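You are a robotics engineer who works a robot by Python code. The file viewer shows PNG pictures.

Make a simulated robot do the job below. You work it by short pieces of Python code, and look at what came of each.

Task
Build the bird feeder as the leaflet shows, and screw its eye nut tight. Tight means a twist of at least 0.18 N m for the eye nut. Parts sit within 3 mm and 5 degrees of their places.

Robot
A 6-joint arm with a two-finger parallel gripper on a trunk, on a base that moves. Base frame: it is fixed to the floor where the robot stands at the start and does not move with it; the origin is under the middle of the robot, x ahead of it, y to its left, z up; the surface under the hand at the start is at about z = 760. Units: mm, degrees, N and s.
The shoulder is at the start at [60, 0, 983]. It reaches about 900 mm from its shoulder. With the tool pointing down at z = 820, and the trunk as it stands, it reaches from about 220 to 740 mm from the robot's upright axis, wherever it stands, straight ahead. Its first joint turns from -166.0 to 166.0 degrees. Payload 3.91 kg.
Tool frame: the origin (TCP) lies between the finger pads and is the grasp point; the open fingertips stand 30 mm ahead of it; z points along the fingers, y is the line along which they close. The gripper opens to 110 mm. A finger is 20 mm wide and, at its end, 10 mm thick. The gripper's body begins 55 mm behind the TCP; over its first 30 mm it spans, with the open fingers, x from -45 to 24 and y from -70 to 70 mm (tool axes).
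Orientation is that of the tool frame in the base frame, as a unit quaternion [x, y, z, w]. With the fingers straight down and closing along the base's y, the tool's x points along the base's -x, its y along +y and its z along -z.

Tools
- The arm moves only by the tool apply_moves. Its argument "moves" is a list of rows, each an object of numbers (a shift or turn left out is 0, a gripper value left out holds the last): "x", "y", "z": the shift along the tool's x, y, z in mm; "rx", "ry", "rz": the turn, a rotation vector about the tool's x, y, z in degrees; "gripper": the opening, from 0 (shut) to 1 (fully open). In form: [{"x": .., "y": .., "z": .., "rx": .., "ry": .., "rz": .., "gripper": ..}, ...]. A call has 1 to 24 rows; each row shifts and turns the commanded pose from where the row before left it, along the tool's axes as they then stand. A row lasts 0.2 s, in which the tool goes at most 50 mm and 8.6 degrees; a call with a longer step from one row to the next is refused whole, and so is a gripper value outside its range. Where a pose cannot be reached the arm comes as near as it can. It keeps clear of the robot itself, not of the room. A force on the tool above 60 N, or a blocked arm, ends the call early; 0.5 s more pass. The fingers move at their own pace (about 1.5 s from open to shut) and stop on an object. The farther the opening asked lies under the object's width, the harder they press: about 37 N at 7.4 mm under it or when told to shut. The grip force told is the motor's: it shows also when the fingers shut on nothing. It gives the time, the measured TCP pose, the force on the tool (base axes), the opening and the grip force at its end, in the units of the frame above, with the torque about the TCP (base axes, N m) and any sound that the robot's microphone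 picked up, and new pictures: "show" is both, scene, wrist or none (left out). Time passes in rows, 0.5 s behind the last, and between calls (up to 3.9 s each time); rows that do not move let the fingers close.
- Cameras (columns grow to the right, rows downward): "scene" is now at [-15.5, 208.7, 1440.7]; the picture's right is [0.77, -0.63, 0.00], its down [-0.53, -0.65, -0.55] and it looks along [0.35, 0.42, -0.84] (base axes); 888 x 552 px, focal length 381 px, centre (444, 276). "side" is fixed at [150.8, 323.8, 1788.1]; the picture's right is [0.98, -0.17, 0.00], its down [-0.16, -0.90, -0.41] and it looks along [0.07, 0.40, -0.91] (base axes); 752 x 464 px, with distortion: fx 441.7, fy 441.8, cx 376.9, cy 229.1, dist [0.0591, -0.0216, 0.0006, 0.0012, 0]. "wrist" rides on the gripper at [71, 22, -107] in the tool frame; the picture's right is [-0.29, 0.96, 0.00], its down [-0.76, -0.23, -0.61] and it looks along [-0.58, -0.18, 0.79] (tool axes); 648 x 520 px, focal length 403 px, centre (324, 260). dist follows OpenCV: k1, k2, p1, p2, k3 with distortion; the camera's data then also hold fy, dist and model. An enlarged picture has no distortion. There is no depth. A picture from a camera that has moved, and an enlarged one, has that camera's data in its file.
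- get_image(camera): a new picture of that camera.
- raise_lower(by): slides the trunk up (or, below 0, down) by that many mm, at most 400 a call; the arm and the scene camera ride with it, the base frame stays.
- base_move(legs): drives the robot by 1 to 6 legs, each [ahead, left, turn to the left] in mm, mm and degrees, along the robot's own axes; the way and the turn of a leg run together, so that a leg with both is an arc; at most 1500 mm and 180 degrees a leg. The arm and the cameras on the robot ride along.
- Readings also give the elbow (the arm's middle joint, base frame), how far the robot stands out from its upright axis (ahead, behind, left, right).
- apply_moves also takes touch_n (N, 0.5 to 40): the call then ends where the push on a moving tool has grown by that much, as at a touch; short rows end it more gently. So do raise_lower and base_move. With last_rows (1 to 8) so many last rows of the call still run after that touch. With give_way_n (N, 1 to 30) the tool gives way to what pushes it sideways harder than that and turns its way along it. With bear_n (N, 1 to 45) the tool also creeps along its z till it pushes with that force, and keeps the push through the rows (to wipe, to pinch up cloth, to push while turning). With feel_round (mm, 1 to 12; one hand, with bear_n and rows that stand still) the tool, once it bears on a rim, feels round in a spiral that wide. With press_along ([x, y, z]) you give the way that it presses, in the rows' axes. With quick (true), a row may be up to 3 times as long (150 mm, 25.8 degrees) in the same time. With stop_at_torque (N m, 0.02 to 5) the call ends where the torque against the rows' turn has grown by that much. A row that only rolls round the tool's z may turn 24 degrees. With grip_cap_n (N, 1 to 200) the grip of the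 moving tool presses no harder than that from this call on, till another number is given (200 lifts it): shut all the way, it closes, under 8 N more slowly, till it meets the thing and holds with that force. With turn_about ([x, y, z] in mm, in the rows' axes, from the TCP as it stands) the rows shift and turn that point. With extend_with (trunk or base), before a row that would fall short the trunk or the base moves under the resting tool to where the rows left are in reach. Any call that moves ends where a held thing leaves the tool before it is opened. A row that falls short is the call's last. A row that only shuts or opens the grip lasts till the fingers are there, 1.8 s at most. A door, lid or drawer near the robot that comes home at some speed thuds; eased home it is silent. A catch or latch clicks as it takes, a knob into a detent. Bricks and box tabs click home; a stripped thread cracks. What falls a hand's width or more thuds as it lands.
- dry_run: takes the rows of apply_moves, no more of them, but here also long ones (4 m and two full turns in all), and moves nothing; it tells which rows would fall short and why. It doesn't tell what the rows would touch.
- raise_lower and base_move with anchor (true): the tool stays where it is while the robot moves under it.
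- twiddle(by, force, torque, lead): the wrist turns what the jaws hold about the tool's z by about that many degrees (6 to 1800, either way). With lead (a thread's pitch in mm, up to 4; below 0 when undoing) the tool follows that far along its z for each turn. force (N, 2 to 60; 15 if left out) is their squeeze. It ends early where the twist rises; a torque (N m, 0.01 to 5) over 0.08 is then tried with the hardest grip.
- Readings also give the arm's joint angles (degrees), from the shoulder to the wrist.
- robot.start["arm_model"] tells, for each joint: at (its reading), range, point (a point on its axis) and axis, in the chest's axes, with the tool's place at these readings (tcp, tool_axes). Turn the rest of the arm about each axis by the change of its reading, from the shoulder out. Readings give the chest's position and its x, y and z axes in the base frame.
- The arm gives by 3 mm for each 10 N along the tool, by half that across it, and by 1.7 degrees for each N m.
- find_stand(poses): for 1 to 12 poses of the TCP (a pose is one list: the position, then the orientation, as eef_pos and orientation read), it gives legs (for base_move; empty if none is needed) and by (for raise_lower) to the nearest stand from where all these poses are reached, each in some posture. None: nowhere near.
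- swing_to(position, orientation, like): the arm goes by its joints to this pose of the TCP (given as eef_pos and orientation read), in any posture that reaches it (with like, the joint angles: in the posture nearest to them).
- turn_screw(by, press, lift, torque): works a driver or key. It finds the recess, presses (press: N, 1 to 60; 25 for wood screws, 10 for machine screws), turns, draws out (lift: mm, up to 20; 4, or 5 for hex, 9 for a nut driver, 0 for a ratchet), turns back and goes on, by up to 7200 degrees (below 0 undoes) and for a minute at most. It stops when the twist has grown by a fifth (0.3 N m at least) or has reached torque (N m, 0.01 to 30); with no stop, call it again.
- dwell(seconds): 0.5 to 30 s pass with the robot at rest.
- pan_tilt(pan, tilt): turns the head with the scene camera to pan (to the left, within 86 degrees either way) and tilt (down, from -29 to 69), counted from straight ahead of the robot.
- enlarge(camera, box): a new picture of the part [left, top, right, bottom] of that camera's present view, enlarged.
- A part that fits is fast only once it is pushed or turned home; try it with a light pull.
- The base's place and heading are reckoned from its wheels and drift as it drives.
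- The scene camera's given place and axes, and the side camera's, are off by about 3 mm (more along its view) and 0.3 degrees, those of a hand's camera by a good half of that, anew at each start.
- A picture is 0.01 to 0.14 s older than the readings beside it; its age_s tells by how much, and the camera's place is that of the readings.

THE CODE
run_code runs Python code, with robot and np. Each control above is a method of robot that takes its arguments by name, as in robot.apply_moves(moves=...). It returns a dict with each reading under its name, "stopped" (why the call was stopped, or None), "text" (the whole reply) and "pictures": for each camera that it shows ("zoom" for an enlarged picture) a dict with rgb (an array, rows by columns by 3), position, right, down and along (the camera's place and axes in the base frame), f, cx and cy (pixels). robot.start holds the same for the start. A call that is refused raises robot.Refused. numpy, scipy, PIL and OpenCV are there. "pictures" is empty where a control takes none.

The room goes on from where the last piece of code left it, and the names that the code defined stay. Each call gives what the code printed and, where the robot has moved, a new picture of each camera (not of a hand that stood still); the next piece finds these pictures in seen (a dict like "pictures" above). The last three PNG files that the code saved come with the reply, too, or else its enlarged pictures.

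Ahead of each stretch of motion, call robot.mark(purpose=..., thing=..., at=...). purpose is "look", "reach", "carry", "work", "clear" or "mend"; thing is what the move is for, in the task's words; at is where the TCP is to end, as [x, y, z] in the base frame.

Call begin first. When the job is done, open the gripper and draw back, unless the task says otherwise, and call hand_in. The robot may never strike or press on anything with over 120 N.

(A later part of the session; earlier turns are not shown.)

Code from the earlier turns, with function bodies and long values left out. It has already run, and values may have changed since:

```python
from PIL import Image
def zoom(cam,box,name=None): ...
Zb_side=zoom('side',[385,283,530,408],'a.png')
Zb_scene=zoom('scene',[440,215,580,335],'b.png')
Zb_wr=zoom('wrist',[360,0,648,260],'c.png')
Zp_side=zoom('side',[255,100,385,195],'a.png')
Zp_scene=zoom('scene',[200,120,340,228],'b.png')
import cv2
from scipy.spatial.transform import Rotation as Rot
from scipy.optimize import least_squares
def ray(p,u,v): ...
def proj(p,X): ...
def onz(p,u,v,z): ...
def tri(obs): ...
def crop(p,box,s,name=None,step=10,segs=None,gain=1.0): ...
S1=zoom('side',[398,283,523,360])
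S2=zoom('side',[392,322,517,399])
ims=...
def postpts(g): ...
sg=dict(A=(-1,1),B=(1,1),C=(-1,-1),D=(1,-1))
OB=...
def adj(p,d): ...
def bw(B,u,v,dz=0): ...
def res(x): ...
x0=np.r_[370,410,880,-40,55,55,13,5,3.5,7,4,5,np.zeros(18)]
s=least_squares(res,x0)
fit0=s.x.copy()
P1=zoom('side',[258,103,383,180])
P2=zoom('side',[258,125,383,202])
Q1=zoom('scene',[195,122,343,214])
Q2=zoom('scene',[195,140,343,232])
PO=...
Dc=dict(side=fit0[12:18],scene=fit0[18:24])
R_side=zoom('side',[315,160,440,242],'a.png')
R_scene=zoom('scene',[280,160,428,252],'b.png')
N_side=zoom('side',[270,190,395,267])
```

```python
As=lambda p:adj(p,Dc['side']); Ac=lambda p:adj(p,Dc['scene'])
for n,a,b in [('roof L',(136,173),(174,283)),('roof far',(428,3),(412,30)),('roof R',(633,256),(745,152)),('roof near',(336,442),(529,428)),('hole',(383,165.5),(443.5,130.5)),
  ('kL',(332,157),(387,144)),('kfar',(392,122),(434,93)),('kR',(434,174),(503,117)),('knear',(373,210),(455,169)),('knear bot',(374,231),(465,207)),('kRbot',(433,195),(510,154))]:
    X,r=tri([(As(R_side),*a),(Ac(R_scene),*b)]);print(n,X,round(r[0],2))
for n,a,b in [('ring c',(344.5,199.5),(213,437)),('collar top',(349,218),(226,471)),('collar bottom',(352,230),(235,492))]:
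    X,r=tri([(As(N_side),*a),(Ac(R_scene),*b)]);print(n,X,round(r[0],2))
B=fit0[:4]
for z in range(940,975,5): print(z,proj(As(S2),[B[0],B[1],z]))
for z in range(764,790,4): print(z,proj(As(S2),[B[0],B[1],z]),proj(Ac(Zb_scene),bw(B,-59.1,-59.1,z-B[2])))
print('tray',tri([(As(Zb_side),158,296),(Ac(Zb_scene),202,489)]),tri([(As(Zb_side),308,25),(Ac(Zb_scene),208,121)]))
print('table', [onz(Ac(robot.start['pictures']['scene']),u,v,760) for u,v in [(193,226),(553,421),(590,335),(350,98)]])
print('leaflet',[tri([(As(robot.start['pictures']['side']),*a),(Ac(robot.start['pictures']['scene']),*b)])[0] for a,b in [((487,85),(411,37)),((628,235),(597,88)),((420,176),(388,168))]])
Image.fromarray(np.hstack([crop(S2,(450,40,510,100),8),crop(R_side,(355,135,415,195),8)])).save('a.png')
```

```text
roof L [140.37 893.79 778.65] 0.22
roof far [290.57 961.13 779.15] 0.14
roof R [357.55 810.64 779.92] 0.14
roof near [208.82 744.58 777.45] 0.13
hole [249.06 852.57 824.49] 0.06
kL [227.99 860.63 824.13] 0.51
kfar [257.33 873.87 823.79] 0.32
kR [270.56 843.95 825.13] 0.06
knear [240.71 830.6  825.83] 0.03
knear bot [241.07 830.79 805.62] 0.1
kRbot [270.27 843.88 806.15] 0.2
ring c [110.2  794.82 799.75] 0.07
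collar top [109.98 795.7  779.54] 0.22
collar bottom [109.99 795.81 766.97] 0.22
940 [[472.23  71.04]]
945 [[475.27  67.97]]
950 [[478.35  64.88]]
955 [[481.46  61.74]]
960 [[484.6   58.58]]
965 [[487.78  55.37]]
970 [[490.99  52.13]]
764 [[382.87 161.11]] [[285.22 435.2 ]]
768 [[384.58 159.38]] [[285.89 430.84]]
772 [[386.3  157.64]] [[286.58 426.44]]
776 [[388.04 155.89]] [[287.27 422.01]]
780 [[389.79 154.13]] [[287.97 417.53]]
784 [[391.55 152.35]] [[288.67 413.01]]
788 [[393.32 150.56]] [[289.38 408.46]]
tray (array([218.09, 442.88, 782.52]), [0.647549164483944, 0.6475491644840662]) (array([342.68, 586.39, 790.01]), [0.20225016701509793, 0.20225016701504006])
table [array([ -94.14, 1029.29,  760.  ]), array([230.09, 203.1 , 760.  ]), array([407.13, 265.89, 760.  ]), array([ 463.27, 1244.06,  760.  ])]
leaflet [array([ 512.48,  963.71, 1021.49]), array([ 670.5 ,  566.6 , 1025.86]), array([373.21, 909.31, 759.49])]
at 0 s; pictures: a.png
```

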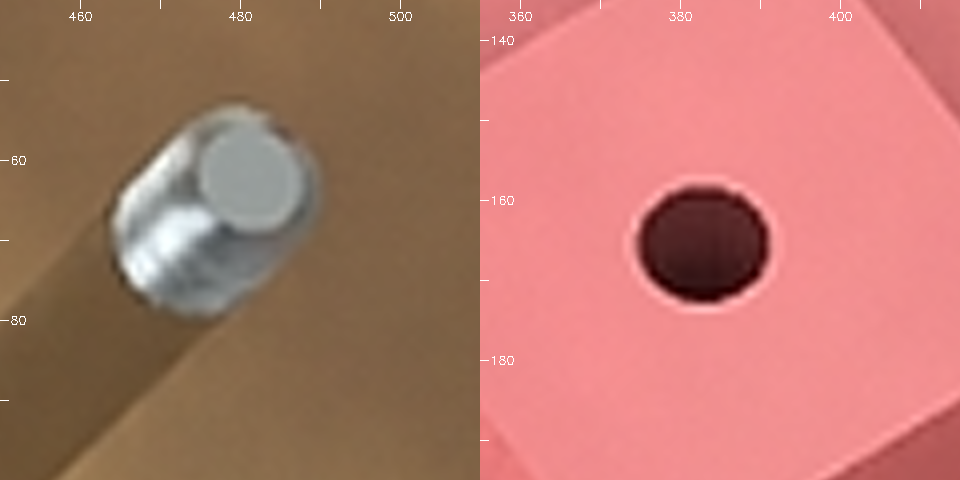

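```python
sc=Ac(robot.start['pictures']['scene'])
for n,uv in dict(foot1=(337,359),foot2=(467,436),shelfleg=(185,390),bag=(192,325),shelfedge=(100,455),shelfedge2=(0,548)).items(): print(n,onz(sc,*uv,0))
def Rdown(yawy):
    t=np.radians(yawy);y=np.array([np.cos(t),np.sin(t),0]);z=np.array([0,0,-1.]);return np.stack([np.cross(y,z),y,z],1)
def pose(p,yawy): return [float(v) for v in p]+Rot.from_matrix(Rdown(yawy)).as_quat().tolist()
poses=[pose([33,964,895],24.8),pose([33,964,1080],24.8),pose([200,1040,883],24.8),pose([200,1040,1080],24.8),pose(bw(B,52,0,10),-40.9),pose(bw(B,52,0,200),-40.9),pose(bw(B,0,52,190),49.1),pose([110,795,810],24.8),pose([249,852,835],24.8)]
print(robot.find_stand(poses=poses))
F_L=zoom('wrist',[120,195,228,282],'a.png');F_R=zoom('wrist',[440,110,548,197],'b.png')
W0=robot.start['pictures']['wrist']
Rt=Rot.from_quat(robot.start['orientation']).as_matrix();pt=np.array(robot.start['eef_pos'])
print(Rt.T@(W0['position']-pt),[np.round(Rt.T@W0[k],4).tolist() for k in('right','down','along')])
r=robot.get_image(camera='wrist');print(r.keys());print(r['text'])
```

```text
foot1 [ 14.12 898.47   0.  ]
foot2 [225.21 357.96   0.  ]
shelfleg [-493.18 1153.      0.  ]
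bag [-377.73 1407.91    0.  ]
shelfedge [-796.75 1111.05    0.  ]
shelfedge2 [-1098.79  1020.48     0.  ]
{'stopped': None, 'text': 'legs: [[-75.0, 525.0, 0.0]]\nby: 100.0', 'legs': [[-75.0, 525.0, 0.0]], 'by': 100.0, 'pictures': {}}
[  71.74   21.26 -108.1 ] [[-0.2885, 0.9575, 0.0008], [-0.7602, -0.2285, -0.6083], [-0.5823, -0.176, 0.7937]]
dict_keys(['stopped', 'text', 'taken', 'pictures'])
taken
at 0 s; pictures: scene, wrist, side, a.png, b.png
```

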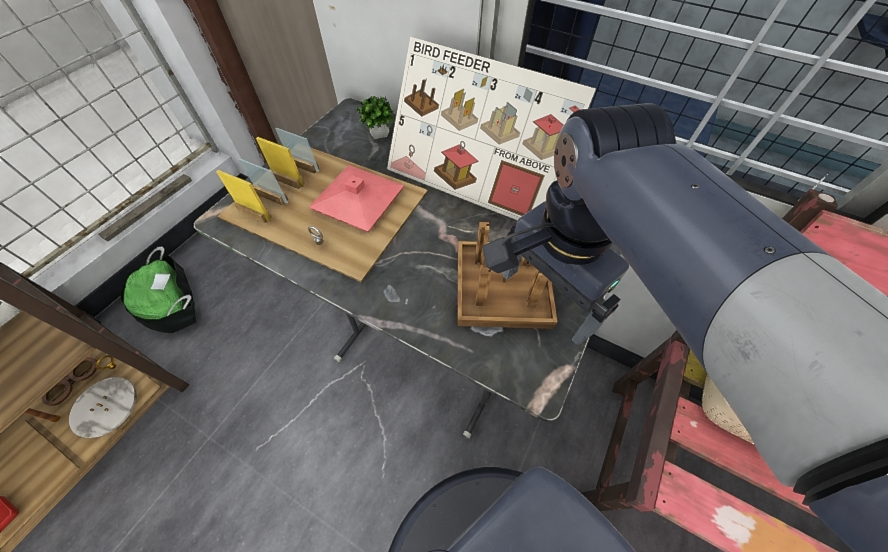

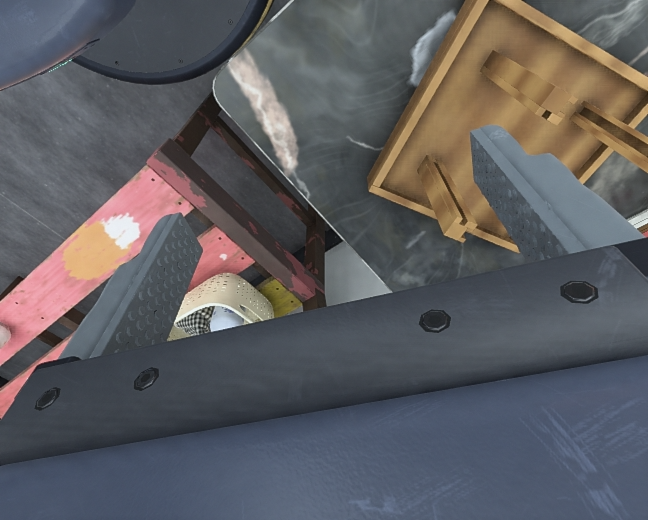

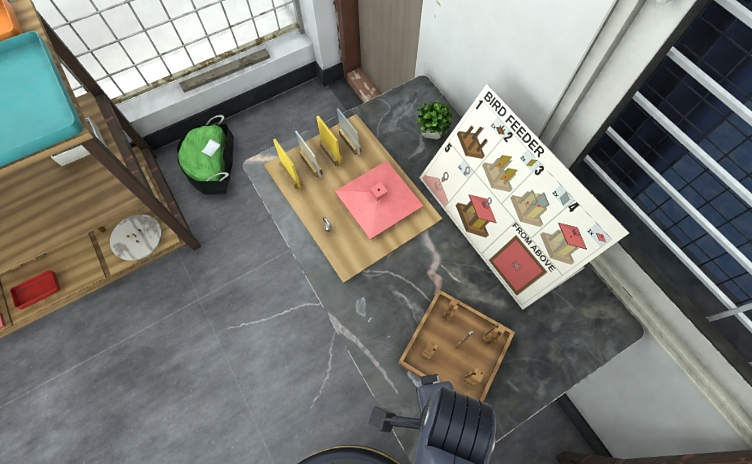

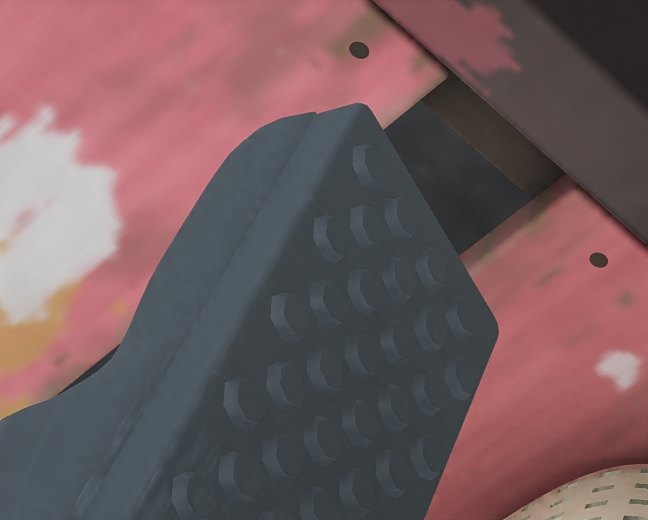

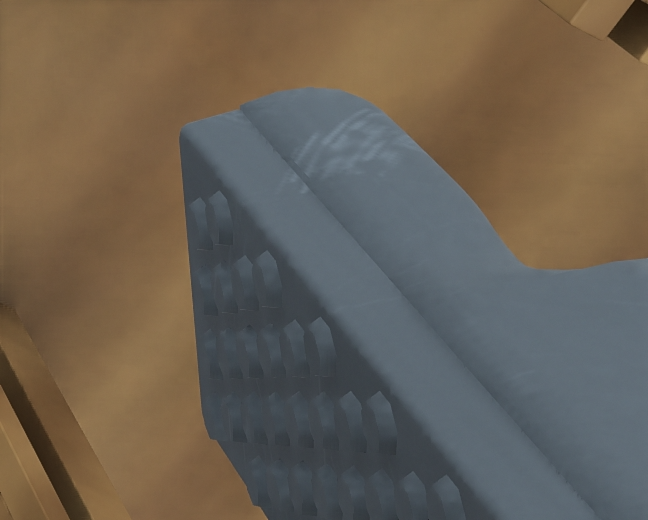

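```python
def intool(p,Rt,pt):
    q=dict(p);q['position']=Rt.T@(p['position']-pt)
    for k in('right','down','along'):q[k]=Rt.T@p[k]
    return q
fl,fr=intool(F_L,Rt,pt),intool(F_R,Rt,pt)
for z in(28,30,32): print(z,onz(fl,365,103,z),onz(fl,499,330,z),onz(fr,180,127,z),onz(fr,205,437,z))
w=intool(W0,Rt,pt)
for x in (22,24,26):
    o=[]
    for uv in[(48,398),(146.5,378.5),(434.5,321),(579.5,292)]:
        a,d=ray(w,*uv);o.append(a+d*(x-a[0])/d[0])
    print(o)
AM=robot.start['arm_model']
def fk(q):
    R=np.eye(3);t=np.zeros(3);pts=[]
    for i in range(7):
        a=np.array(AM['axis'][i]);p=np.array(AM['point'][i]);pts.append(R@p+t)
        if not a.any():continue
        Ri=Rot.from_rotvec(a/np.linalg.norm(a)*np.radians(q[i]-AM['at'][i])).as_matrix()
        t=R@(p-Ri@p)+t;R=R@Ri
    return R@np.array(AM['tcp'])+t,R@np.array(AM['tool_axes']).T,pts
def ik(P,chest):
    p=np.array(P[:3])-chest;Rg=Rot.from_quat(P[3:]).as_matrix()
    def f(q):
        a,R,_=fk(q);return np.r_[a-p,300*Rot.from_matrix(R@Rg.T).as_rotvec(),q[2]]
    s=least_squares(f,AM['at']);return s.x,s.cost
for P in poses: print(np.array(P[:3]),ik(P,np.array([-190,560,982.5]))[0])
```

```text
28 [ 10.48 -55.67  28.  ] [ -8.63 -55.78  28.  ] [10.64 54.83 28.  ] [-9.7  54.81 28.  ]
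30 [  9.58 -56.8   30.  ] [ -9.81 -56.91  30.  ] [ 9.74 55.32 30.  ] [-10.9  55.3  30. ]
32 [  8.68 -57.93  32.  ] [-10.99 -58.04  32.  ] [ 8.85 55.82 32.  ] [-12.1   55.79  32.  ]
[array([ 22.  , -48.95, -63.01]), array([ 22.  , -27.49, -63.07]), array([ 22.  ,  24.59, -63.14]), array([ 22.  ,  46.15, -63.16])]
[array([ 24.  , -46.13, -64.82]), array([ 24.  , -25.53, -64.88]), array([ 24.  ,  24.46, -64.95]), array([ 24.  ,  45.15, -64.97])]
[array([ 26.  , -43.31, -66.63]), array([ 26.  , -23.57, -66.7 ]), array([ 26.  ,  24.32, -66.76]), array([ 26.  ,  44.15, -66.78])]
[ 33. 964. 895.] [-68.08  32.43  -0.    90.19  -0.02  57.44 133.29]
[  33.  964. 1080.] [-68.09  21.1   -0.    72.06  -0.02  86.9  133.29]
[ 200. 1040.  883.] [-55.55  53.49  -0.    55.16  -0.03  71.41 120.76]
[ 200. 1040. 1080.] [-55.56  47.48   0.    31.68  -0.03 100.89 120.75]
[392.05 418.85 904.13] [ 15.02  45.47  -0.    65.83  -0.05  68.68 115.9 ]
[ 392.05  418.85 1094.13] [ 15.    38.57  -0.    44.07  -0.05  97.35 115.89]
[ 386.8   492.21 1084.13] [ 7.33 34.95 -0.   51.47 -0.05 93.57 33.56]
[110. 795. 810.] [-44.52  32.11   0.   112.8   -0.07  35.13 109.77]
[249. 852. 835.] [-37.71  43.67   0.    83.52  -0.05  52.85 102.94]
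at 0 s; pictures: none, as the robot has not moved
```

```python
LOG=[]
def brief(r):
    global last
    last=r;LOG.append({k:v for k,v in r.items() if k!='pictures'})
    print(r['text'])
robot.mark(purpose='reach',thing='first yellow wall',at=[33,875,1043])
r=robot.base_move(legs=[[-207,565,0]]);brief(r)
r=robot.pan_tilt(pan=8,tilt=46);brief(r)
```

```text
time: 3.5
eef_pos: [19.9, 872.0, 1044.8]
orientation: [-0.007, 1.0, -0.001, 0.0]
wrist_force: [-0.1, 0.1, -0.4]
wrist_torque: [0.01, -0.02, -0.03]
finger_gap: 109.8
grasp_force: 0.1
joint angles: [-59.9, 10.0, 0.0, 91.6, 0.0, 78.4, 59.9]
elbow: [-137.6, 589.0, 1347.1]
trunk travel left (down, up): [-423.0, 167.0]
robot x, y, heading: [-219.4, 559.2, 1.3]
stands out: [296.0, 296.0, 379.0, 296.0]
chest position: [-212.7, 559.4, 983.5]
chest axes: [[0.9999, 0.0167, -0.0001], [-0.0167, 0.9999, -0.0008], [0.0001, 0.0008, 1.0]]
head pan, tilt: [50.8, 56.8]
time: 5.0
eef_pos: [20.3, 873.8, 1044.4]
orientation: [-0.008, 1.0, -0.001, 0.0]
wrist_force: [0.8, -1.2, -0.1]
wrist_torque: [-0.03, -0.02, 0.0]
finger_gap: 109.8
grasp_force: 0.0
joint angles: [-59.9, 10.1, 0.0, 91.6, 0.0, 78.4, 59.9]
elbow: [-136.1, 589.8, 1345.4]
trunk travel left (down, up): [-423.0, 167.0]
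robot x, y, heading: [-219.4, 559.1, 1.3]
stands out: [296.0, 296.0, 380.0, 296.0]
chest position: [-212.8, 559.4, 983.5]
chest axes: [[0.9999, 0.0168, 0.0], [-0.0168, 0.9999, -0.001], [0.0, 0.001, 1.0]]
head pan, tilt: [8.1, 46.0]
at 5 s; pictures: scene, wrist, side
```

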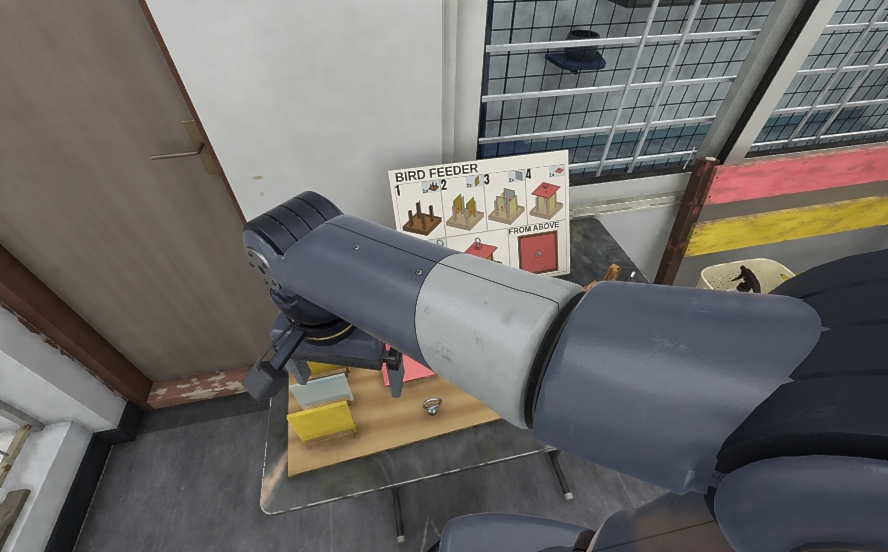

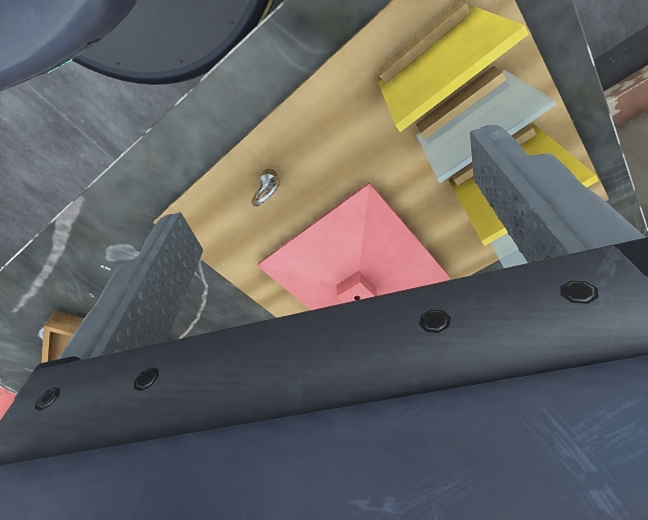

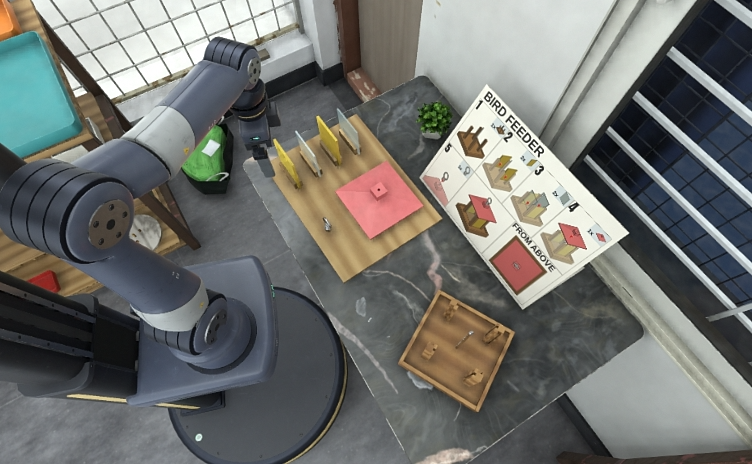

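```python
np.set_printoptions(precision=2,suppress=True,linewidth=150)
def pp(p): return {k:(np.round(v,4).tolist() if hasattr(v,'shape') else v) for k,v in p.items() if k!='rgb'}
print(pp(seen['wrist']));print(pp(seen['scene']));print(pp(seen['side']))
V1={}
V1['wY']=zoom('wrist',[370,0,570,160],'a.png');print(pp(V1['wY']))
V1['wR']=zoom('wrist',[240,150,460,326],'b.png')
V1['sY']=zoom('scene',[275,355,455,467],'c.png')
V1['wN']=zoom('wrist',[212,145,320,232])
V1['wF']=zoom('wrist',[10,290,118,377])
SB=zoom('side',[385,283,530,415])
S3=zoom('side',[392,340,517,417])
```

```text
{'position': [-53.2, 893.8, 1151.0], 'right': [0.2738, 0.9618, -0.0018], 'down': [0.7635, -0.2162, 0.6087], 'along': [0.585, -0.168, -0.7934], 'f': 402.8, 'cx': 324.0, 'cy': 260.0, 'age_s': 0.121}
{'position': [-197.2, 724.4, 1454.9], 'right': [0.1569, -0.9876, 0.001], 'down': [-0.7109, -0.1136, -0.6941], 'along': [0.6856, 0.1082, -0.7199], 'f': 380.8, 'cx': 444.0, 'cy': 276.0, 'age_s': 0.118}
{'position': [150.8, 323.8, 1788.1], 'right': [0.9849, -0.1733, 0.0], 'down': [-0.1582, -0.8991, -0.4081], 'along': [0.0707, 0.4019, -0.913], 'f': 441.7, 'cx': 376.9, 'cy': 229.1, 'fy': 441.8, 'dist': [0.0591, -0.0216, 0.0006, 0.0012, 0.0], 'model': 'radial', 'age_s': 0.128}
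{'position': [-53.2, 893.8, 1151.0], 'right': [0.2738, 0.9618, -0.0018], 'down': [0.7635, -0.2162, 0.6087], 'along': [0.585, -0.168, -0.7934], 'f': 1305.0, 'cx': -149.0, 'cy': 842.4, 'age_s': 0.121}
at 5 s; pictures: a.png, b.png, c.png
```

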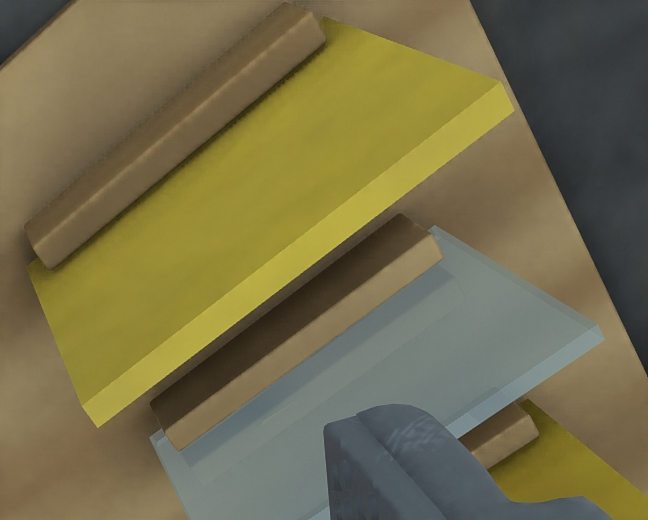

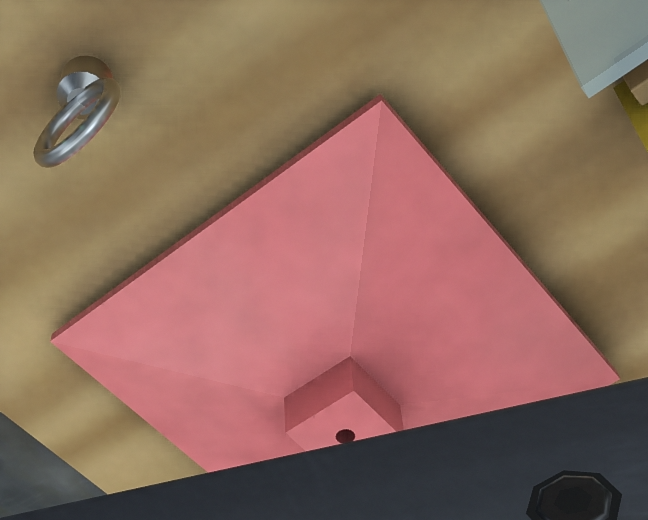

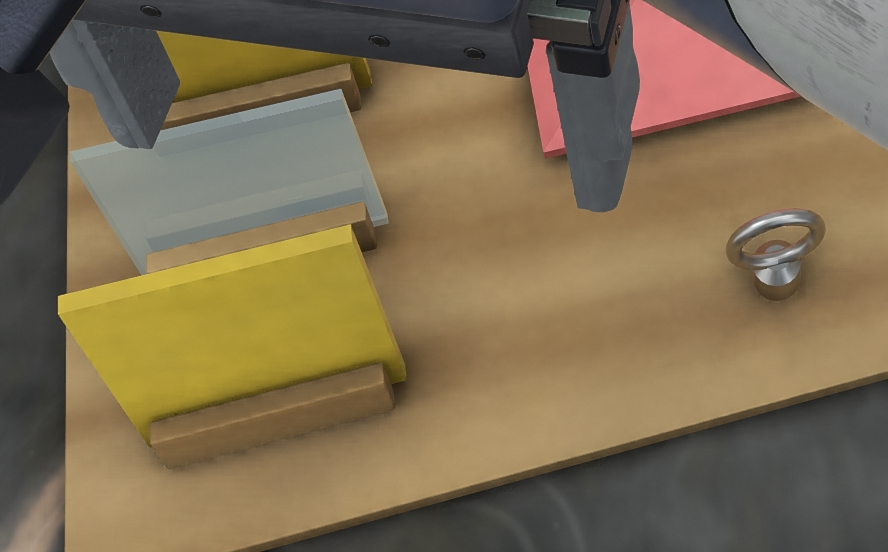

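```python
for a,b in [((501,80),(58.5,314)),((514,110),(58.5,295.5)),((82,406),(351,241)),((99,428),(351,224))]:
    print(tri([(V1['wY'],*a),(V1['sY'],*b)]),onz(V1['wY'],*a,881),onz(V1['sY'],*b,881))
print('roof L',tri([(V1['wR'],382,99),(V1['sY'],543,152)]),onz(V1['wR'],382,99,778.7),onz(V1['sY'],543,152,778.7))
print('roof near',onz(V1['wR'],51,341,778.7),'far',onz(V1['wR'],621,379,778.7),'hole',onz(V1['wR'],345.5,436.5,824.5))
print('ring',tri([(V1['wR'],77,122),(V1['sY'],776,239)]))
from scipy.ndimage import map_coordinates, gaussian_filter
def box_segs(bx):
    c,R,h=bx;S=[]
    for ax in range(3):
        o=[i for i in range(3) if i!=ax]
        for s1 in(-1,1):
            for s2 in(-1,1):
                a=np.zeros(3);a[o[0]]=s1*h[o[0]];a[o[1]]=s2*h[o[1]];b=a.copy();a[ax]=-h[ax];b[ax]=h[ax]
                S.append((c+R@a,c+R@b))
    return S
def hidden(o,X,boxes,eps=0.15):
    H=np.zeros(len(X),bool)
    for c,R,h in boxes:
        h=np.array(h)-eps;ol=R.T@(o-c);d=(X-c)@R-ol;d[np.abs(d)<1e-9]=1e-9
        t1=(-h-ol)/d;t2=(h-ol)/d
        tn=np.minimum(t1,t2).max(1);tf=np.maximum(t1,t2).min(1)
        H|=(tn<tf)&(tn<1)&(tf>0)
    return H
def find_edges(p,q,segs,boxes,w,thr=2.0,sp=4,mask=None):
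    if '_g' not in p: p['_g']=[gaussian_filter(p['rgb'][...,i].astype(float),0.7) for i in range(3)]
    Hh,Ww=p['rgb'].shape[:2];out=[]
    for i,(A,Bq) in enumerate(segs):
        if min((A-q['position'])@q['along'],(Bq-q['position'])@q['along'])<5: continue
        a,b=proj(q,[A,Bq]);L=np.linalg.norm(b-a)
        if L<7: continue
        n=int(np.clip(L/sp,2,60));m=min(0.35,3/L);ts=np.linspace(m,1-m,n)
        X=A+ts[:,None]*(Bq-A);U=proj(q,X);t=(b-a)/L;nn=np.array([-t[1],t[0]])
        ok=~hidden(q['position'],X,boxes)&(U[:,0]>w+3)&(U[:,0]<Ww-w-3)&(U[:,1]>w+3)&(U[:,1]<Hh-w-3)
        if mask is not None: ok&=mask(U)
        U=U[ok]
        if not len(U):continue
        ss=np.arange(-w-.5,w+.51,.25)
        G=U[:,None,None,:]+ss[None,:,None,None]*nn+np.array([-1.5,0,1.5])[None,None,:,None]*t-0.5
        pr=np.stack([map_coordinates(g,[G[...,1],G[...,0]],order=1).mean(2) for g in p['_g']],-1)
        gr=np.linalg.norm(pr[:,4:]-pr[:,:-4],axis=-1);sc_=ss[2:-2]
        for u,g in zip(U,gr):
            k=np.argmax(g*np.exp(-0.5*(sc_/(1.2*w))**2))
            while 0<k<len(g)-1 and max(g[k-1],g[k+1])>g[k]: k+=1 if g[k+1]>g[k-1] else -1
            if 0<k<len(g)-1 and g[k]>thr:
                d=0.5*(g[k-1]-g[k+1])/(g[k-1]-2*g[k]+g[k+1]-1e-9)
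                out.append((i,*(u+(sc_[k]+.25*d)*nn)))
    return np.array(out).reshape(-1,3)
def edge_res(q,segs,E):
    if not len(E): return np.zeros(0)
    S=np.array(segs);i=E[:,0].astype(int);a=proj(q,S[:,0])[i];b=proj(q,S[:,1])[i];t=b-a;t/=np.linalg.norm(t,axis=1)[:,None]
    d=E[:,1:]-a;return d[:,1]*t[:,0]-d[:,0]*t[:,1]
def rob(r,c=0.6): return np.sign(r)*c*np.sqrt(np.log1p((r/c)**2))
def efit(x0,views,prior=None,ws=(6,3,2),verbose=True,sig=1.0):
    # views(x)-> list of (picture, camera, segs, boxes)
    x=np.array(x0,float)
    for w in ws:
        Es=[find_edges(v[0],v[1],v[2],v[3],w,mask=v[0].get('mask')) for v in views(x)]
        def f(x):
            r=[rob(edge_res(v[1],v[2],E),max(.5,w/4))/sig for v,E in zip(views(x),Es)]
            return np.concatenate(r+[prior(x) if prior else []])
        s=least_squares(f,x,x_scale='jac',max_nfev=30);x=s.x
    if verbose: print([(len(E),round(float(np.median(np.abs(edge_res(v[1],v[2],E)))),2) if len(E) else None) for v,E in zip(views(x),Es)])
    return x,Es,np.sqrt(np.diag(np.linalg.pinv(s.jac.T@s.jac)))
def overlay(p,q,segs,boxes,box=None,s=1.5,E=None):
    Hh,Ww=p['rgb'].shape[:2];box=box or (0,0,Ww,Hh);im=crop(p,box,s,step=0 if s<3 else 10)
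    for A,Bq in segs:
        if min((A-q['position'])@q['along'],(Bq-q['position'])@q['along'])<5: continue
        a,b=proj(q,[A,Bq]);n=int(np.clip(np.linalg.norm(b-a)*s/5,2,600));X=A+np.linspace(0,1,n)[:,None]*(Bq-A)
        for u in (proj(q,X)[~hidden(q['position'],X,boxes)]-box[:2])*s:
            if 0<=u[0]<im.shape[1] and 0<=u[1]<im.shape[0]: cv2.circle(im,(int(u[0]*16-8),int(u[1]*16-8)),10,(0,0,255),-1,cv2.LINE_AA,4)
    return im
def save(ims,name):
    h=max(i.shape[0] for i in ims);Image.fromarray(np.hstack([np.pad(i,((0,h-i.shape[0]),(0,4),(0,0))) for i in ims])).save(name)
```

```text
(array([  7.1 , 993.64, 893.38]), [2.2828410901835885, 2.282841090183463]) [ 11.45 996.49 881.  ] [  10.24 1001.49  881.  ]
(array([ 11.62, 994.78, 896.24]), [2.358578636336039, 2.3585786363362833]) [ 17.06 998.85 881.  ] [  15.82 1004.1   881.  ]
(array([ 40.49, 912.69, 900.52]), [1.2183020786452283, 1.218302078645172]) [ 49.18 913.98 881.  ] [ 47.51 919.39 881.  ]
(array([ 46.52, 915.24, 898.66]), [1.089017164495859, 1.089017164495774]) [ 54.74 916.62 881.  ] [ 53.04 921.3  881.  ]
roof L (array([128.02, 886.93, 799.93]), [0.4495067075132564, 0.44950670751322847]) [139.51 886.54 778.7 ] [138.04 892.11 778.7 ]
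roof near [207.76 737.17 778.7 ] far [289.92 954.54 778.7 ] hole [248.15 845.54 824.5 ]
ring (array([102.7 , 792.2 , 811.96]), [0.8892255210871258, 0.8892255210871257])
at 5 s; pictures: none, as the robot has not moved
```

```python
from scipy.interpolate import CubicSpline, PchipInterpolator
cmd=dict(p=np.array([19.3,873.0,1044.3]),R=Rdown(90.95),g=1.0)
def mkrows(Ps,Rs,gs=None):
    p,R=cmd['p'],cmd['R'];rows=[]
    for i,(p2,R2) in enumerate(zip(Ps,Rs)):
        d=R.T@(p2-p);w=np.degrees(Rot.from_matrix(R.T@R2).as_rotvec())
        row=dict(x=float(d[0]),y=float(d[1]),z=float(d[2]),rx=float(w[0]),ry=float(w[1]),rz=float(w[2]))
        if gs is not None: row['gripper']=float(np.clip(gs[i],0,1))
        rows.append(row);p,R=p2,R2
    return rows
def plan(pts,R2=None,g=None,vmax=36,wmax=7.5,rspan=(0,1),gspan=(0,1),rad=60,nmin=1):
    P=[cmd['p']]+[np.array(p,float) for p in pts];C=[P[0]]
    for i in range(1,len(P)-1):
        r_=rad[i-1] if hasattr(rad,'__len__') else rad
        a,b,c=P[i-1:i+2];la,lc=np.linalg.norm(a-b),np.linalg.norm(c-b)
        A=b+(a-b)*min(.5,r_/la);Cc=b+(c-b)*min(.5,r_/lc)
        C+=[(1-t)**2*A+2*t*(1-t)*b+t*t*Cc for t in np.linspace(0,1,20)]
    C=np.array(C+[P[-1]]);S=np.r_[0,np.cumsum(np.linalg.norm(np.diff(C,axis=0),axis=1))];L=max(S[-1],1e-6)
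    R2=cmd['R'] if R2 is None else R2;w=Rot.from_matrix(cmd['R'].T@R2).as_rotvec()
    for n in range(nmin,60):
        t=(np.arange(n)+.5)/n;v=np.minimum(1,np.minimum(t,1-t)/0.2+.1);s=np.cumsum(v)/v.sum()
        fr=np.clip((s-rspan[0])/(rspan[1]-rspan[0]),0,1)
        if np.diff(np.r_[0,s]).max()*L<=vmax and np.diff(np.r_[0,fr]).max()*np.degrees(np.linalg.norm(w))<=wmax:break
    Ps=np.stack([np.interp(s*L,S,C[:,k]) for k in range(3)],1);Ps[-1]=P[-1]
    Rs=[cmd['R']@Rot.from_rotvec(w*f).as_matrix() for f in fr]
    gs=None if g is None else cmd['g']+(g-cmd['g'])*np.clip((s-gspan[0])/(gspan[1]-gspan[0]),0,1)
    return Ps,Rs,gs
HE_p=np.array([71.2,21.7,-107.3]);HE_R=np.stack([Rdown(90).T@W0[k] for k in('right','down','along')],1);HE_R=Rot.from_matrix(HE_R).as_matrix()
def tool_from_cam(p):
    Rc=Rot.from_matrix(np.stack([p[k] for k in('right','down','along')],1)).as_matrix();R=Rc@HE_R.T;return p['position']-R@HE_p,R
def rv(R,R0): return np.degrees(Rot.from_matrix(R@R0.T).as_rotvec())
def show(r):
    global last
    last=r;LOG.append(dict({k:v for k,v in r.items() if k!='pictures'},cmd=dict(cmd)))
    R=Rot.from_quat(r['orientation']).as_matrix()
    print('t',r['time'],'stopped',r['stopped'],'| eef',r['eef_pos'],'eef-cmd',np.array(r['eef_pos'])-cmd['p'],'rot',rv(R,cmd['R']),'F',r['wrist_force'],'T',r['wrist_torque'],'gap',r['finger_gap'],r['grasp_force'],'trunk',r['trunk travel left (down, up)'])
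    known=('time','eef_pos','orientation','wrist_force:','wrist_torque','finger_gap','grasp_force','joint angles','elbow','trunk travel','robot x','stands out','chest','head pan')
    for l in r['text'].split('\n'):
        if not l.startswith(known): print('   ',l)
def run(Ps,Rs,gs=None,**kw):
    for i in range(0,len(Ps),24):
        sl=slice(i,i+24);r=robot.apply_moves(moves=mkrows(Ps[sl],Rs[sl],None if gs is None else gs[sl]),**kw)
        cmd['p']=np.array(Ps[sl][-1]);cmd['R']=Rs[sl][-1]
        if gs is not None: cmd['g']=gs[sl][-1]
        show(r)
        if r['stopped']:
            print('!! stopped; cmd pose must be re-read');break
    return r
robot.mark(purpose='reach',thing='first yellow wall',at=[33,956.5,895])
r=run(*plan([[33.1,956.5,985],[33.1,956.5,934]],Rdown(24.6),g=34/110,rspan=(0,.9),gspan=(0,.8)))
```

```text
t 8.4 stopped None | eef [32.6, 955.7, 934.3] eef-cmd [-0.5 -0.8  0.3] rot [-0.32 -0.07 -0.2 ] F [0.3, -0.7, 0.2] T [0.03, -0.03, -0.03] gap 33.8 0.1 trunk [-423.0, 167.0]
    joints allow a turn about the tool's z of: [40.0, -300.0]
at 8 s; pictures: scene, wrist, side
```

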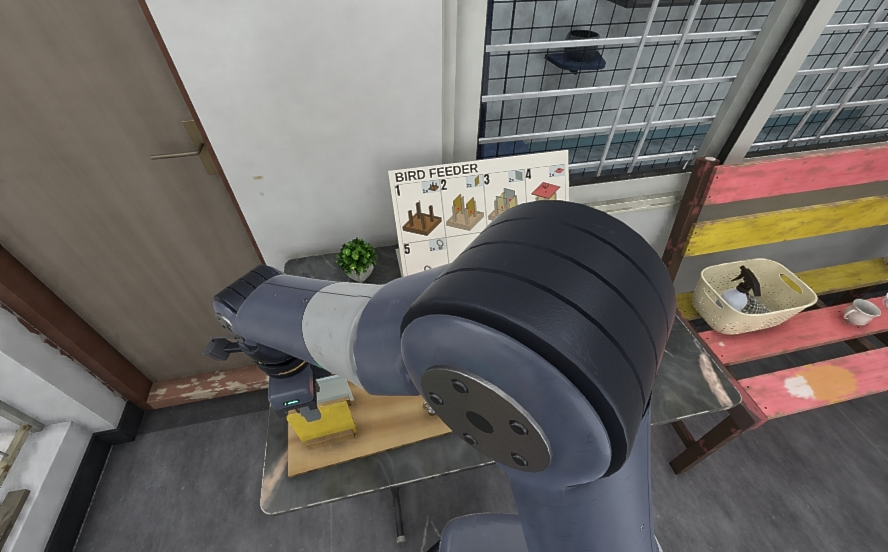

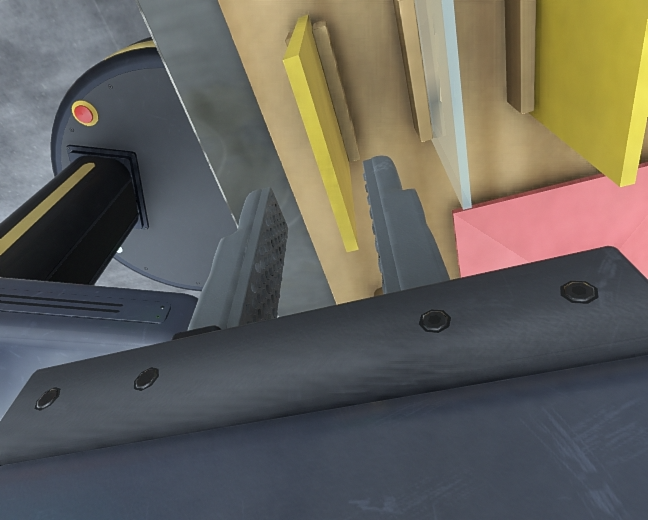

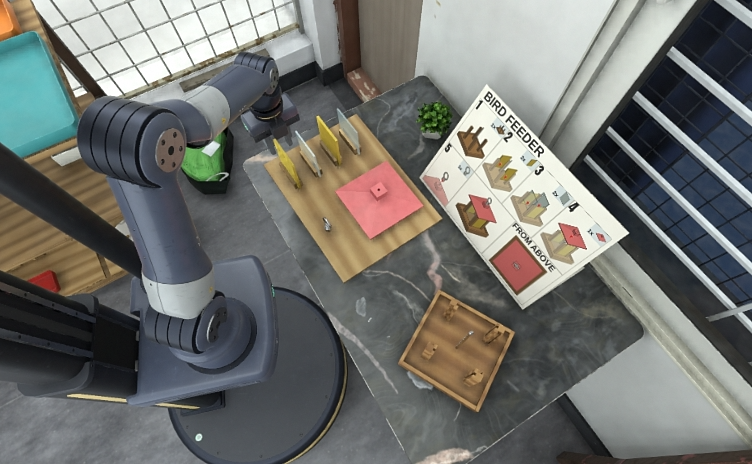

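```python
a,Rr=tool_from_cam(seen['wrist']);print(a-cmd['p'],rv(Rr,cmd['R']))
V2=dict(a=zoom('wrist',[230,0,430,160]),b=zoom('wrist',[230,130,430,290]),c=zoom('wrist',[380,0,648,215]))
names=['Y1','G1','Y2','G2']
def Rz(a): return Rot.from_euler('z',a,degrees=True).as_matrix()
def panel_box(x,dim):  # x: top centre xyz, yaw of normal, lean, pitch ; dim: t,w,h ; local x = normal
    R=Rot.from_euler('ZYX',x[3:6],degrees=True).as_matrix();h=np.array(dim)/2
    return (np.array(x[:3])-R[:,2]*h[2],R,h)
def roof_boxes(x,d): # x: knob top centre, yaw, tilts ; d: knob w, roof w, depth of eave top, plate thickness
    R=Rot.from_euler('ZYX',x[3:6],degrees=True).as_matrix();c=np.array(x[:3])
    return [(c-R[:,2]*9,R,np.array([d[0]/2,d[0]/2,9])),(c-R[:,2]*(d[2]+d[3]/2),R,np.array([d[1]/2,d[1]/2,d[3]/2]))]
def circ(c,R,r,n=16): 
    P=[c+R@np.array([r*np.cos(t),r*np.sin(t),0]) for t in np.linspace(0,2*np.pi,n+1)];return list(zip(P[:-1],P[1:]))
def roof_segs(bx):
    k=[s for s in box_segs(bx[0]) if max((s[0]-bx[0][0])@bx[0][1][:,2],(s[1]-bx[0][0])@bx[0][1][:,2])>0]
    return k+box_segs(bx[1])
def hand_boxes(p,R,gap):
    L=[((0,s*(gap/2+6),15),(11.5,7.5,16.5)) for s in(-1,1)]+[((0,s*(gap/2+10),-28),(16,11.5,33)) for s in(-1,1)]+[((-10,0,-90),(38,75,32))]
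    return [(p+R@np.array(c),R,np.array(h)) for c,h in L]
def holder(x,z0): return (np.array([x[0],x[1],z0+9]),Rz(x[3]),np.array([14.5,41.5,11]))
hb1=hand_boxes(*tool_from_cam(V1['wY']),110);hb2=hand_boxes(*tool_from_cam(V2['a']),33.8)
def world(x):
    pb=[panel_box(np.r_[x[4*i:4*i+2],x[16]+x[19+3*(i%2)],x[4*i+2:4*i+4],0],x[17+3*(i%2):20+3*(i%2)]) for i in range(4)]
    rb=roof_boxes(np.r_[x[23:27],0,0],x[27:31])
    hs=[holder(np.r_[(b[0]-b[1][:,2]*b[2][2]),x[4*i+2]],x[16]) for i,b in enumerate(pb)]
    return sum([box_segs(b) for b in pb],[])+roof_segs(rb),pb+rb+hs
def views(x):
    S,Bx=world(x);D=x[31:].reshape(-1,6);out=[]
    for k,ps,hb in[(0,[P1,P2,R_side],[]),(1,[Q1,Q2,R_scene],[]),(2,[V1['wY'],V1['wR']],hb1),(3,list(V2.values()),hb2),(4,[V1['sY']],hb1)]:
        out+=[(p,adj(p,D[k]),S,Bx+hb) for p in ps]
    return out
sh=np.array([-.8,-7.3,0,0,0,0])
x0=np.r_[33.1,956.8,24.6,.3, 86.7,981.3,24.3,-1.6, 146.1,1008.4,24.3,.2, 199.7,1032.5,24.3,-1.7, 768.7, 6,91,112.7, 4,91,100.7, 248.2,845.4,824.5,24.2, 32.5,164,45.8,4,
   Dc['side']+sh,Dc['scene']+sh,np.zeros(12),1.4,-5,0,0,0,0]
v=views(x0);save([overlay(*v[i],s=1) for i in(8,9,10)],'a.png');save([overlay(*v[i],s=1) for i in(6,7)],'b.png');save([overlay(*v[i],s=1) for i in(0,3)],'c.png')
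```

```text
[-0.51 -0.57 -0.06] [-0.26 -0.05 -0.09]
at 8 s; pictures: a.png, b.png, c.png
```

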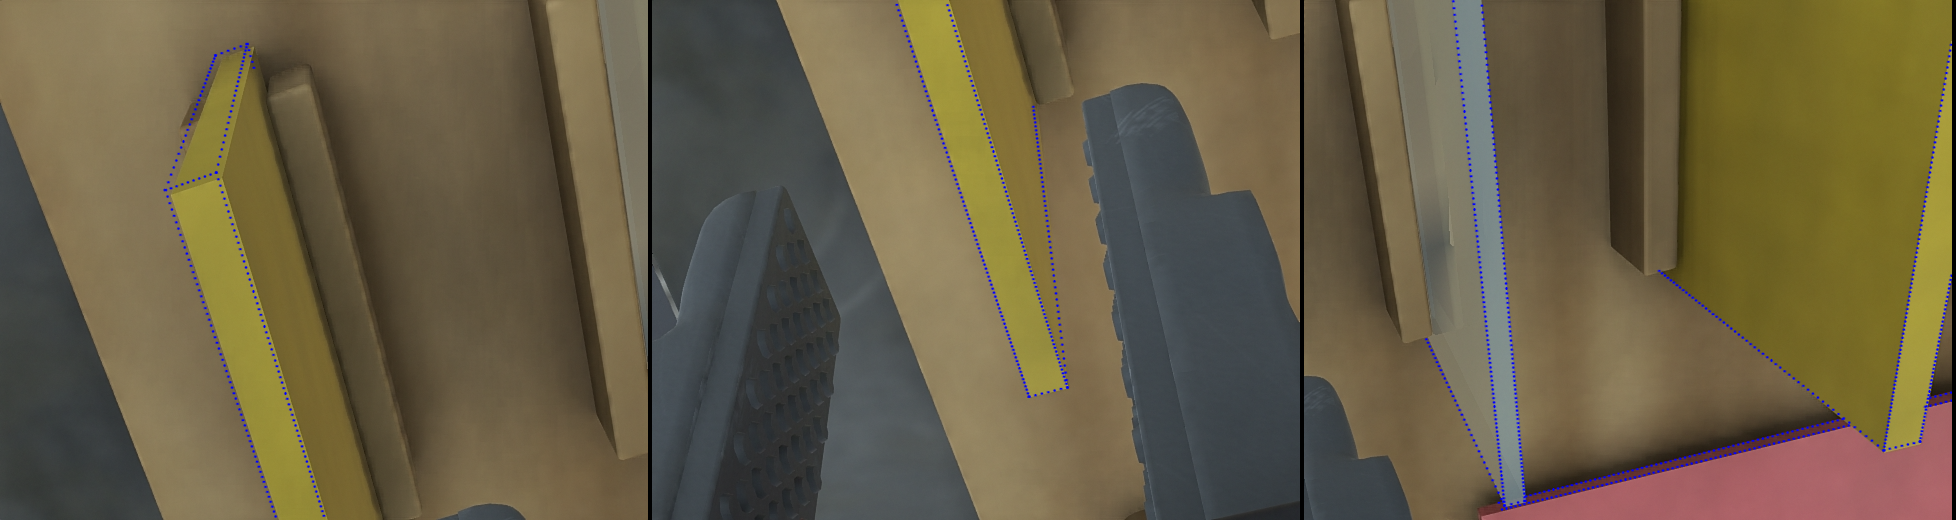

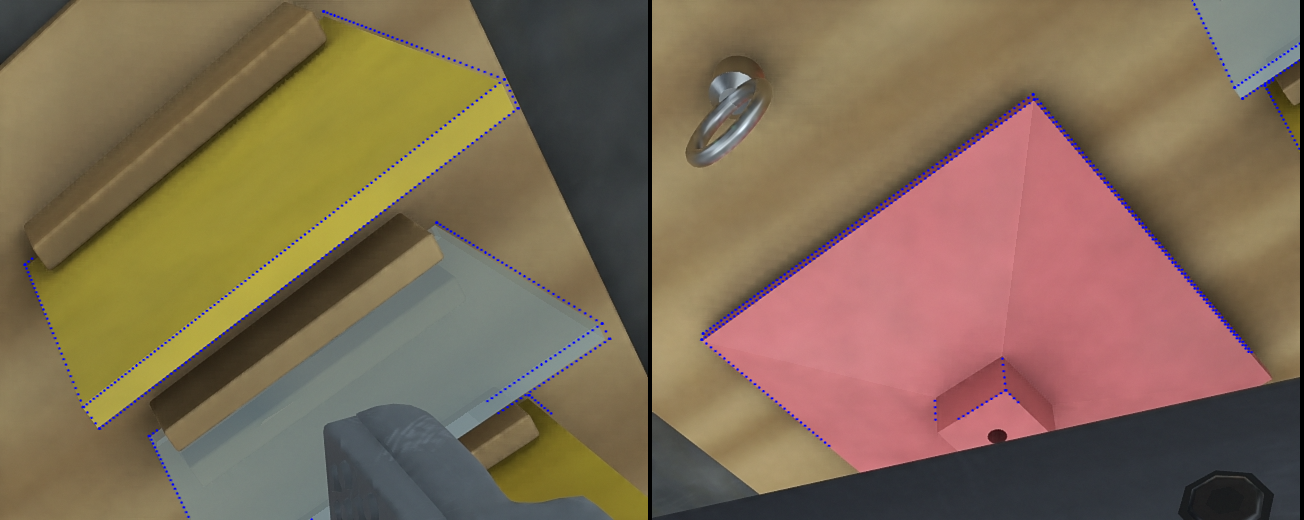

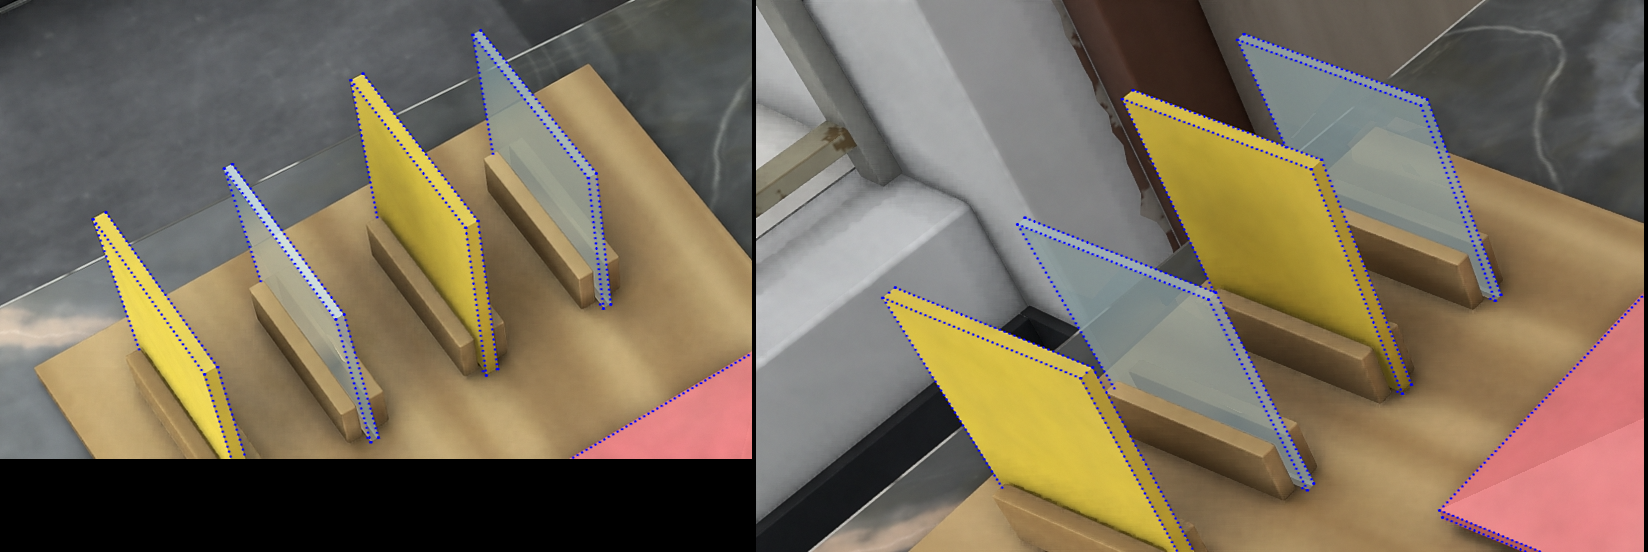

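```python
import time
views0=views
def views(x): return views0(x[:61])
def prior(x):
    D=x[31:61].reshape(-1,6);Dw=x[61:67];Bq=x[67:71];g=x[71:79];s3=x[79:82];r=[]
    DD=dict(side=D[0],scene=D[1],wrist=Dw);pq=postpts(g)
    for c,p,P,o in OB:
        q=adj(p,DD[c]);X=[bw(Bq,pq[k][0]*sg[P][0],pq[k][1]*sg[P][1]) for k in o]
        r+=list((proj(q,X)-np.array(list(o.values()))).ravel()/0.5)
    for c,p,s in(('side',S1,1),('scene',Zb_scene,1),('wrist',Zb_wr,.55)):
        e=np.r_[s3[:2],0]+(Rz(s3[2])-np.eye(3))@(p['position']-[150,900,0])
        r+=list((DD[c][:3]-e)/(2.5*s))+list((DD[c][3:]-[0,0,s3[2]])/(0.25*s))
    for k in(2,3): r+=list(D[k][:3]/1.0)+list(D[k][3:]/0.15)
    r+=list(D[4][:3]/2.5)+list(D[4][3:]/0.25)
    return np.array(r)
x1=np.r_[x0,fit0[24:30]+sh,fit0[:4]+sh[:4],fit0[4:12],-.8,-7.3,0]
t0=time.time();xw,Es,sd=efit(x1,views,prior,ws=(6,2.5,1.5));print(time.time()-t0)
print(xw[:16].reshape(4,4),xw[16:23],xw[23:31],xw[31:67].reshape(-1,6),xw[67:71],xw[71:79],xw[79:],sep='\n');print(sd[16:31],sd[67:79])
```

```text
[(800, 0.08), (813, 0.08), (617, 0.07), (1133, 0.07), (1041, 0.07), (746, 0.06), (338, 0.07), (375, 0.07), (145, 0.06), (146, 0.1), (367, 0.07), (477, 0.05)]
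19.844942331314087
[[  33.05  956.36   24.4     0.01]
 [  86.57  980.67   24.39   -1.86]
 [ 146.05 1007.69   24.41   -0.03]
 [ 199.6  1031.89   24.39   -1.86]]
[768.59   6.09  90.75 112.42   4.1   90.76 100.36]
[248.33 845.23 823.92  24.4   32.07 164.27  45.07  -0.  ]
[[ 0.09 -4.46 -1.89 -0.11  0.06 -0.09]
 [ 1.92 -7.3   1.79 -0.19 -0.26 -0.01]
 [ 0.14  0.18  0.29 -0.06  0.08 -0.01]
 [-0.25  0.13 -0.1  -0.05  0.08 -0.02]
 [ 0.74 -1.9   2.05 -0.34 -0.03 -0.03]
 [-1.15 -5.68 -0.94 -0.05  0.06  0.03]]
[352.   446.46 893.88 -40.88]
[59.   58.99 12.93  4.93  3.48  6.81  4.57  4.8 ]
[-0.48 -5.75  0.01]
[1.28 0.02 0.25 0.35 0.02 0.26 0.32 1.04 0.87 1.15 0.1  0.11 0.46 0.14 0.04] [1.51 1.68 1.02 0.1  0.17 0.17 0.05 0.04 0.05 0.06 0.06 0.07]
at 8 s; pictures: none, as the robot has not moved
```

```python
B=xw[67:71].copy();G=xw[71:79].copy();Dside=xw[31:37].copy();Dscene=xw[55:61].copy()
dimY=xw[17:20].copy();dimG=xw[20:23].copy();PAN={n:xw[4*i:4*i+4].copy() for i,n in enumerate(names)}
HE_p=np.array([71.6,21.9,-107.5])
a,Rr=tool_from_cam(adj(V2['a'],xw[49:55]));print(a,rv(Rr,cmd['R']))
w=intool(adj(V2['b'],xw[49:55]),Rr,a);print(onz(w,131,186,29.5),onz(w,188,322,29.5),onz(w,433,101,29.5))
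cmd['p'],cmd['R']=a,Rr
Ps,Rs,gs=plan([[33.05,956.36,894]],Rdown(24.4),g=22/110,vmax=16)
r=run(list(Ps)+[Ps[-1]]*2,Rs+[Rs[-1]]*2,list(gs)+[0,0])
```

```text
[ 32.15 955.52 933.7 ] [-0.31  0.03 -0.11]
[ 10.05 -17.96  29.5 ] [ -9.56 -18.06  29.5 ] [10.08 18.05 29.5 ]
t 10.3 stopped None | eef [33.9, 955.2, 895.1] eef-cmd [ 0.85 -1.16  1.1 ] rot [0.48 0.1  0.1 ] F [0.8, 0.1, -0.3] T [0.01, 0.0, 0.04] gap 4.7 36.6 trunk [-423.0, 167.0]
    mean force: [0.09, -0.19, -0.26]
    joints allow a turn about the tool's z of: [40.0, -300.0]
at 10 s; pictures: scene, wrist, side
```

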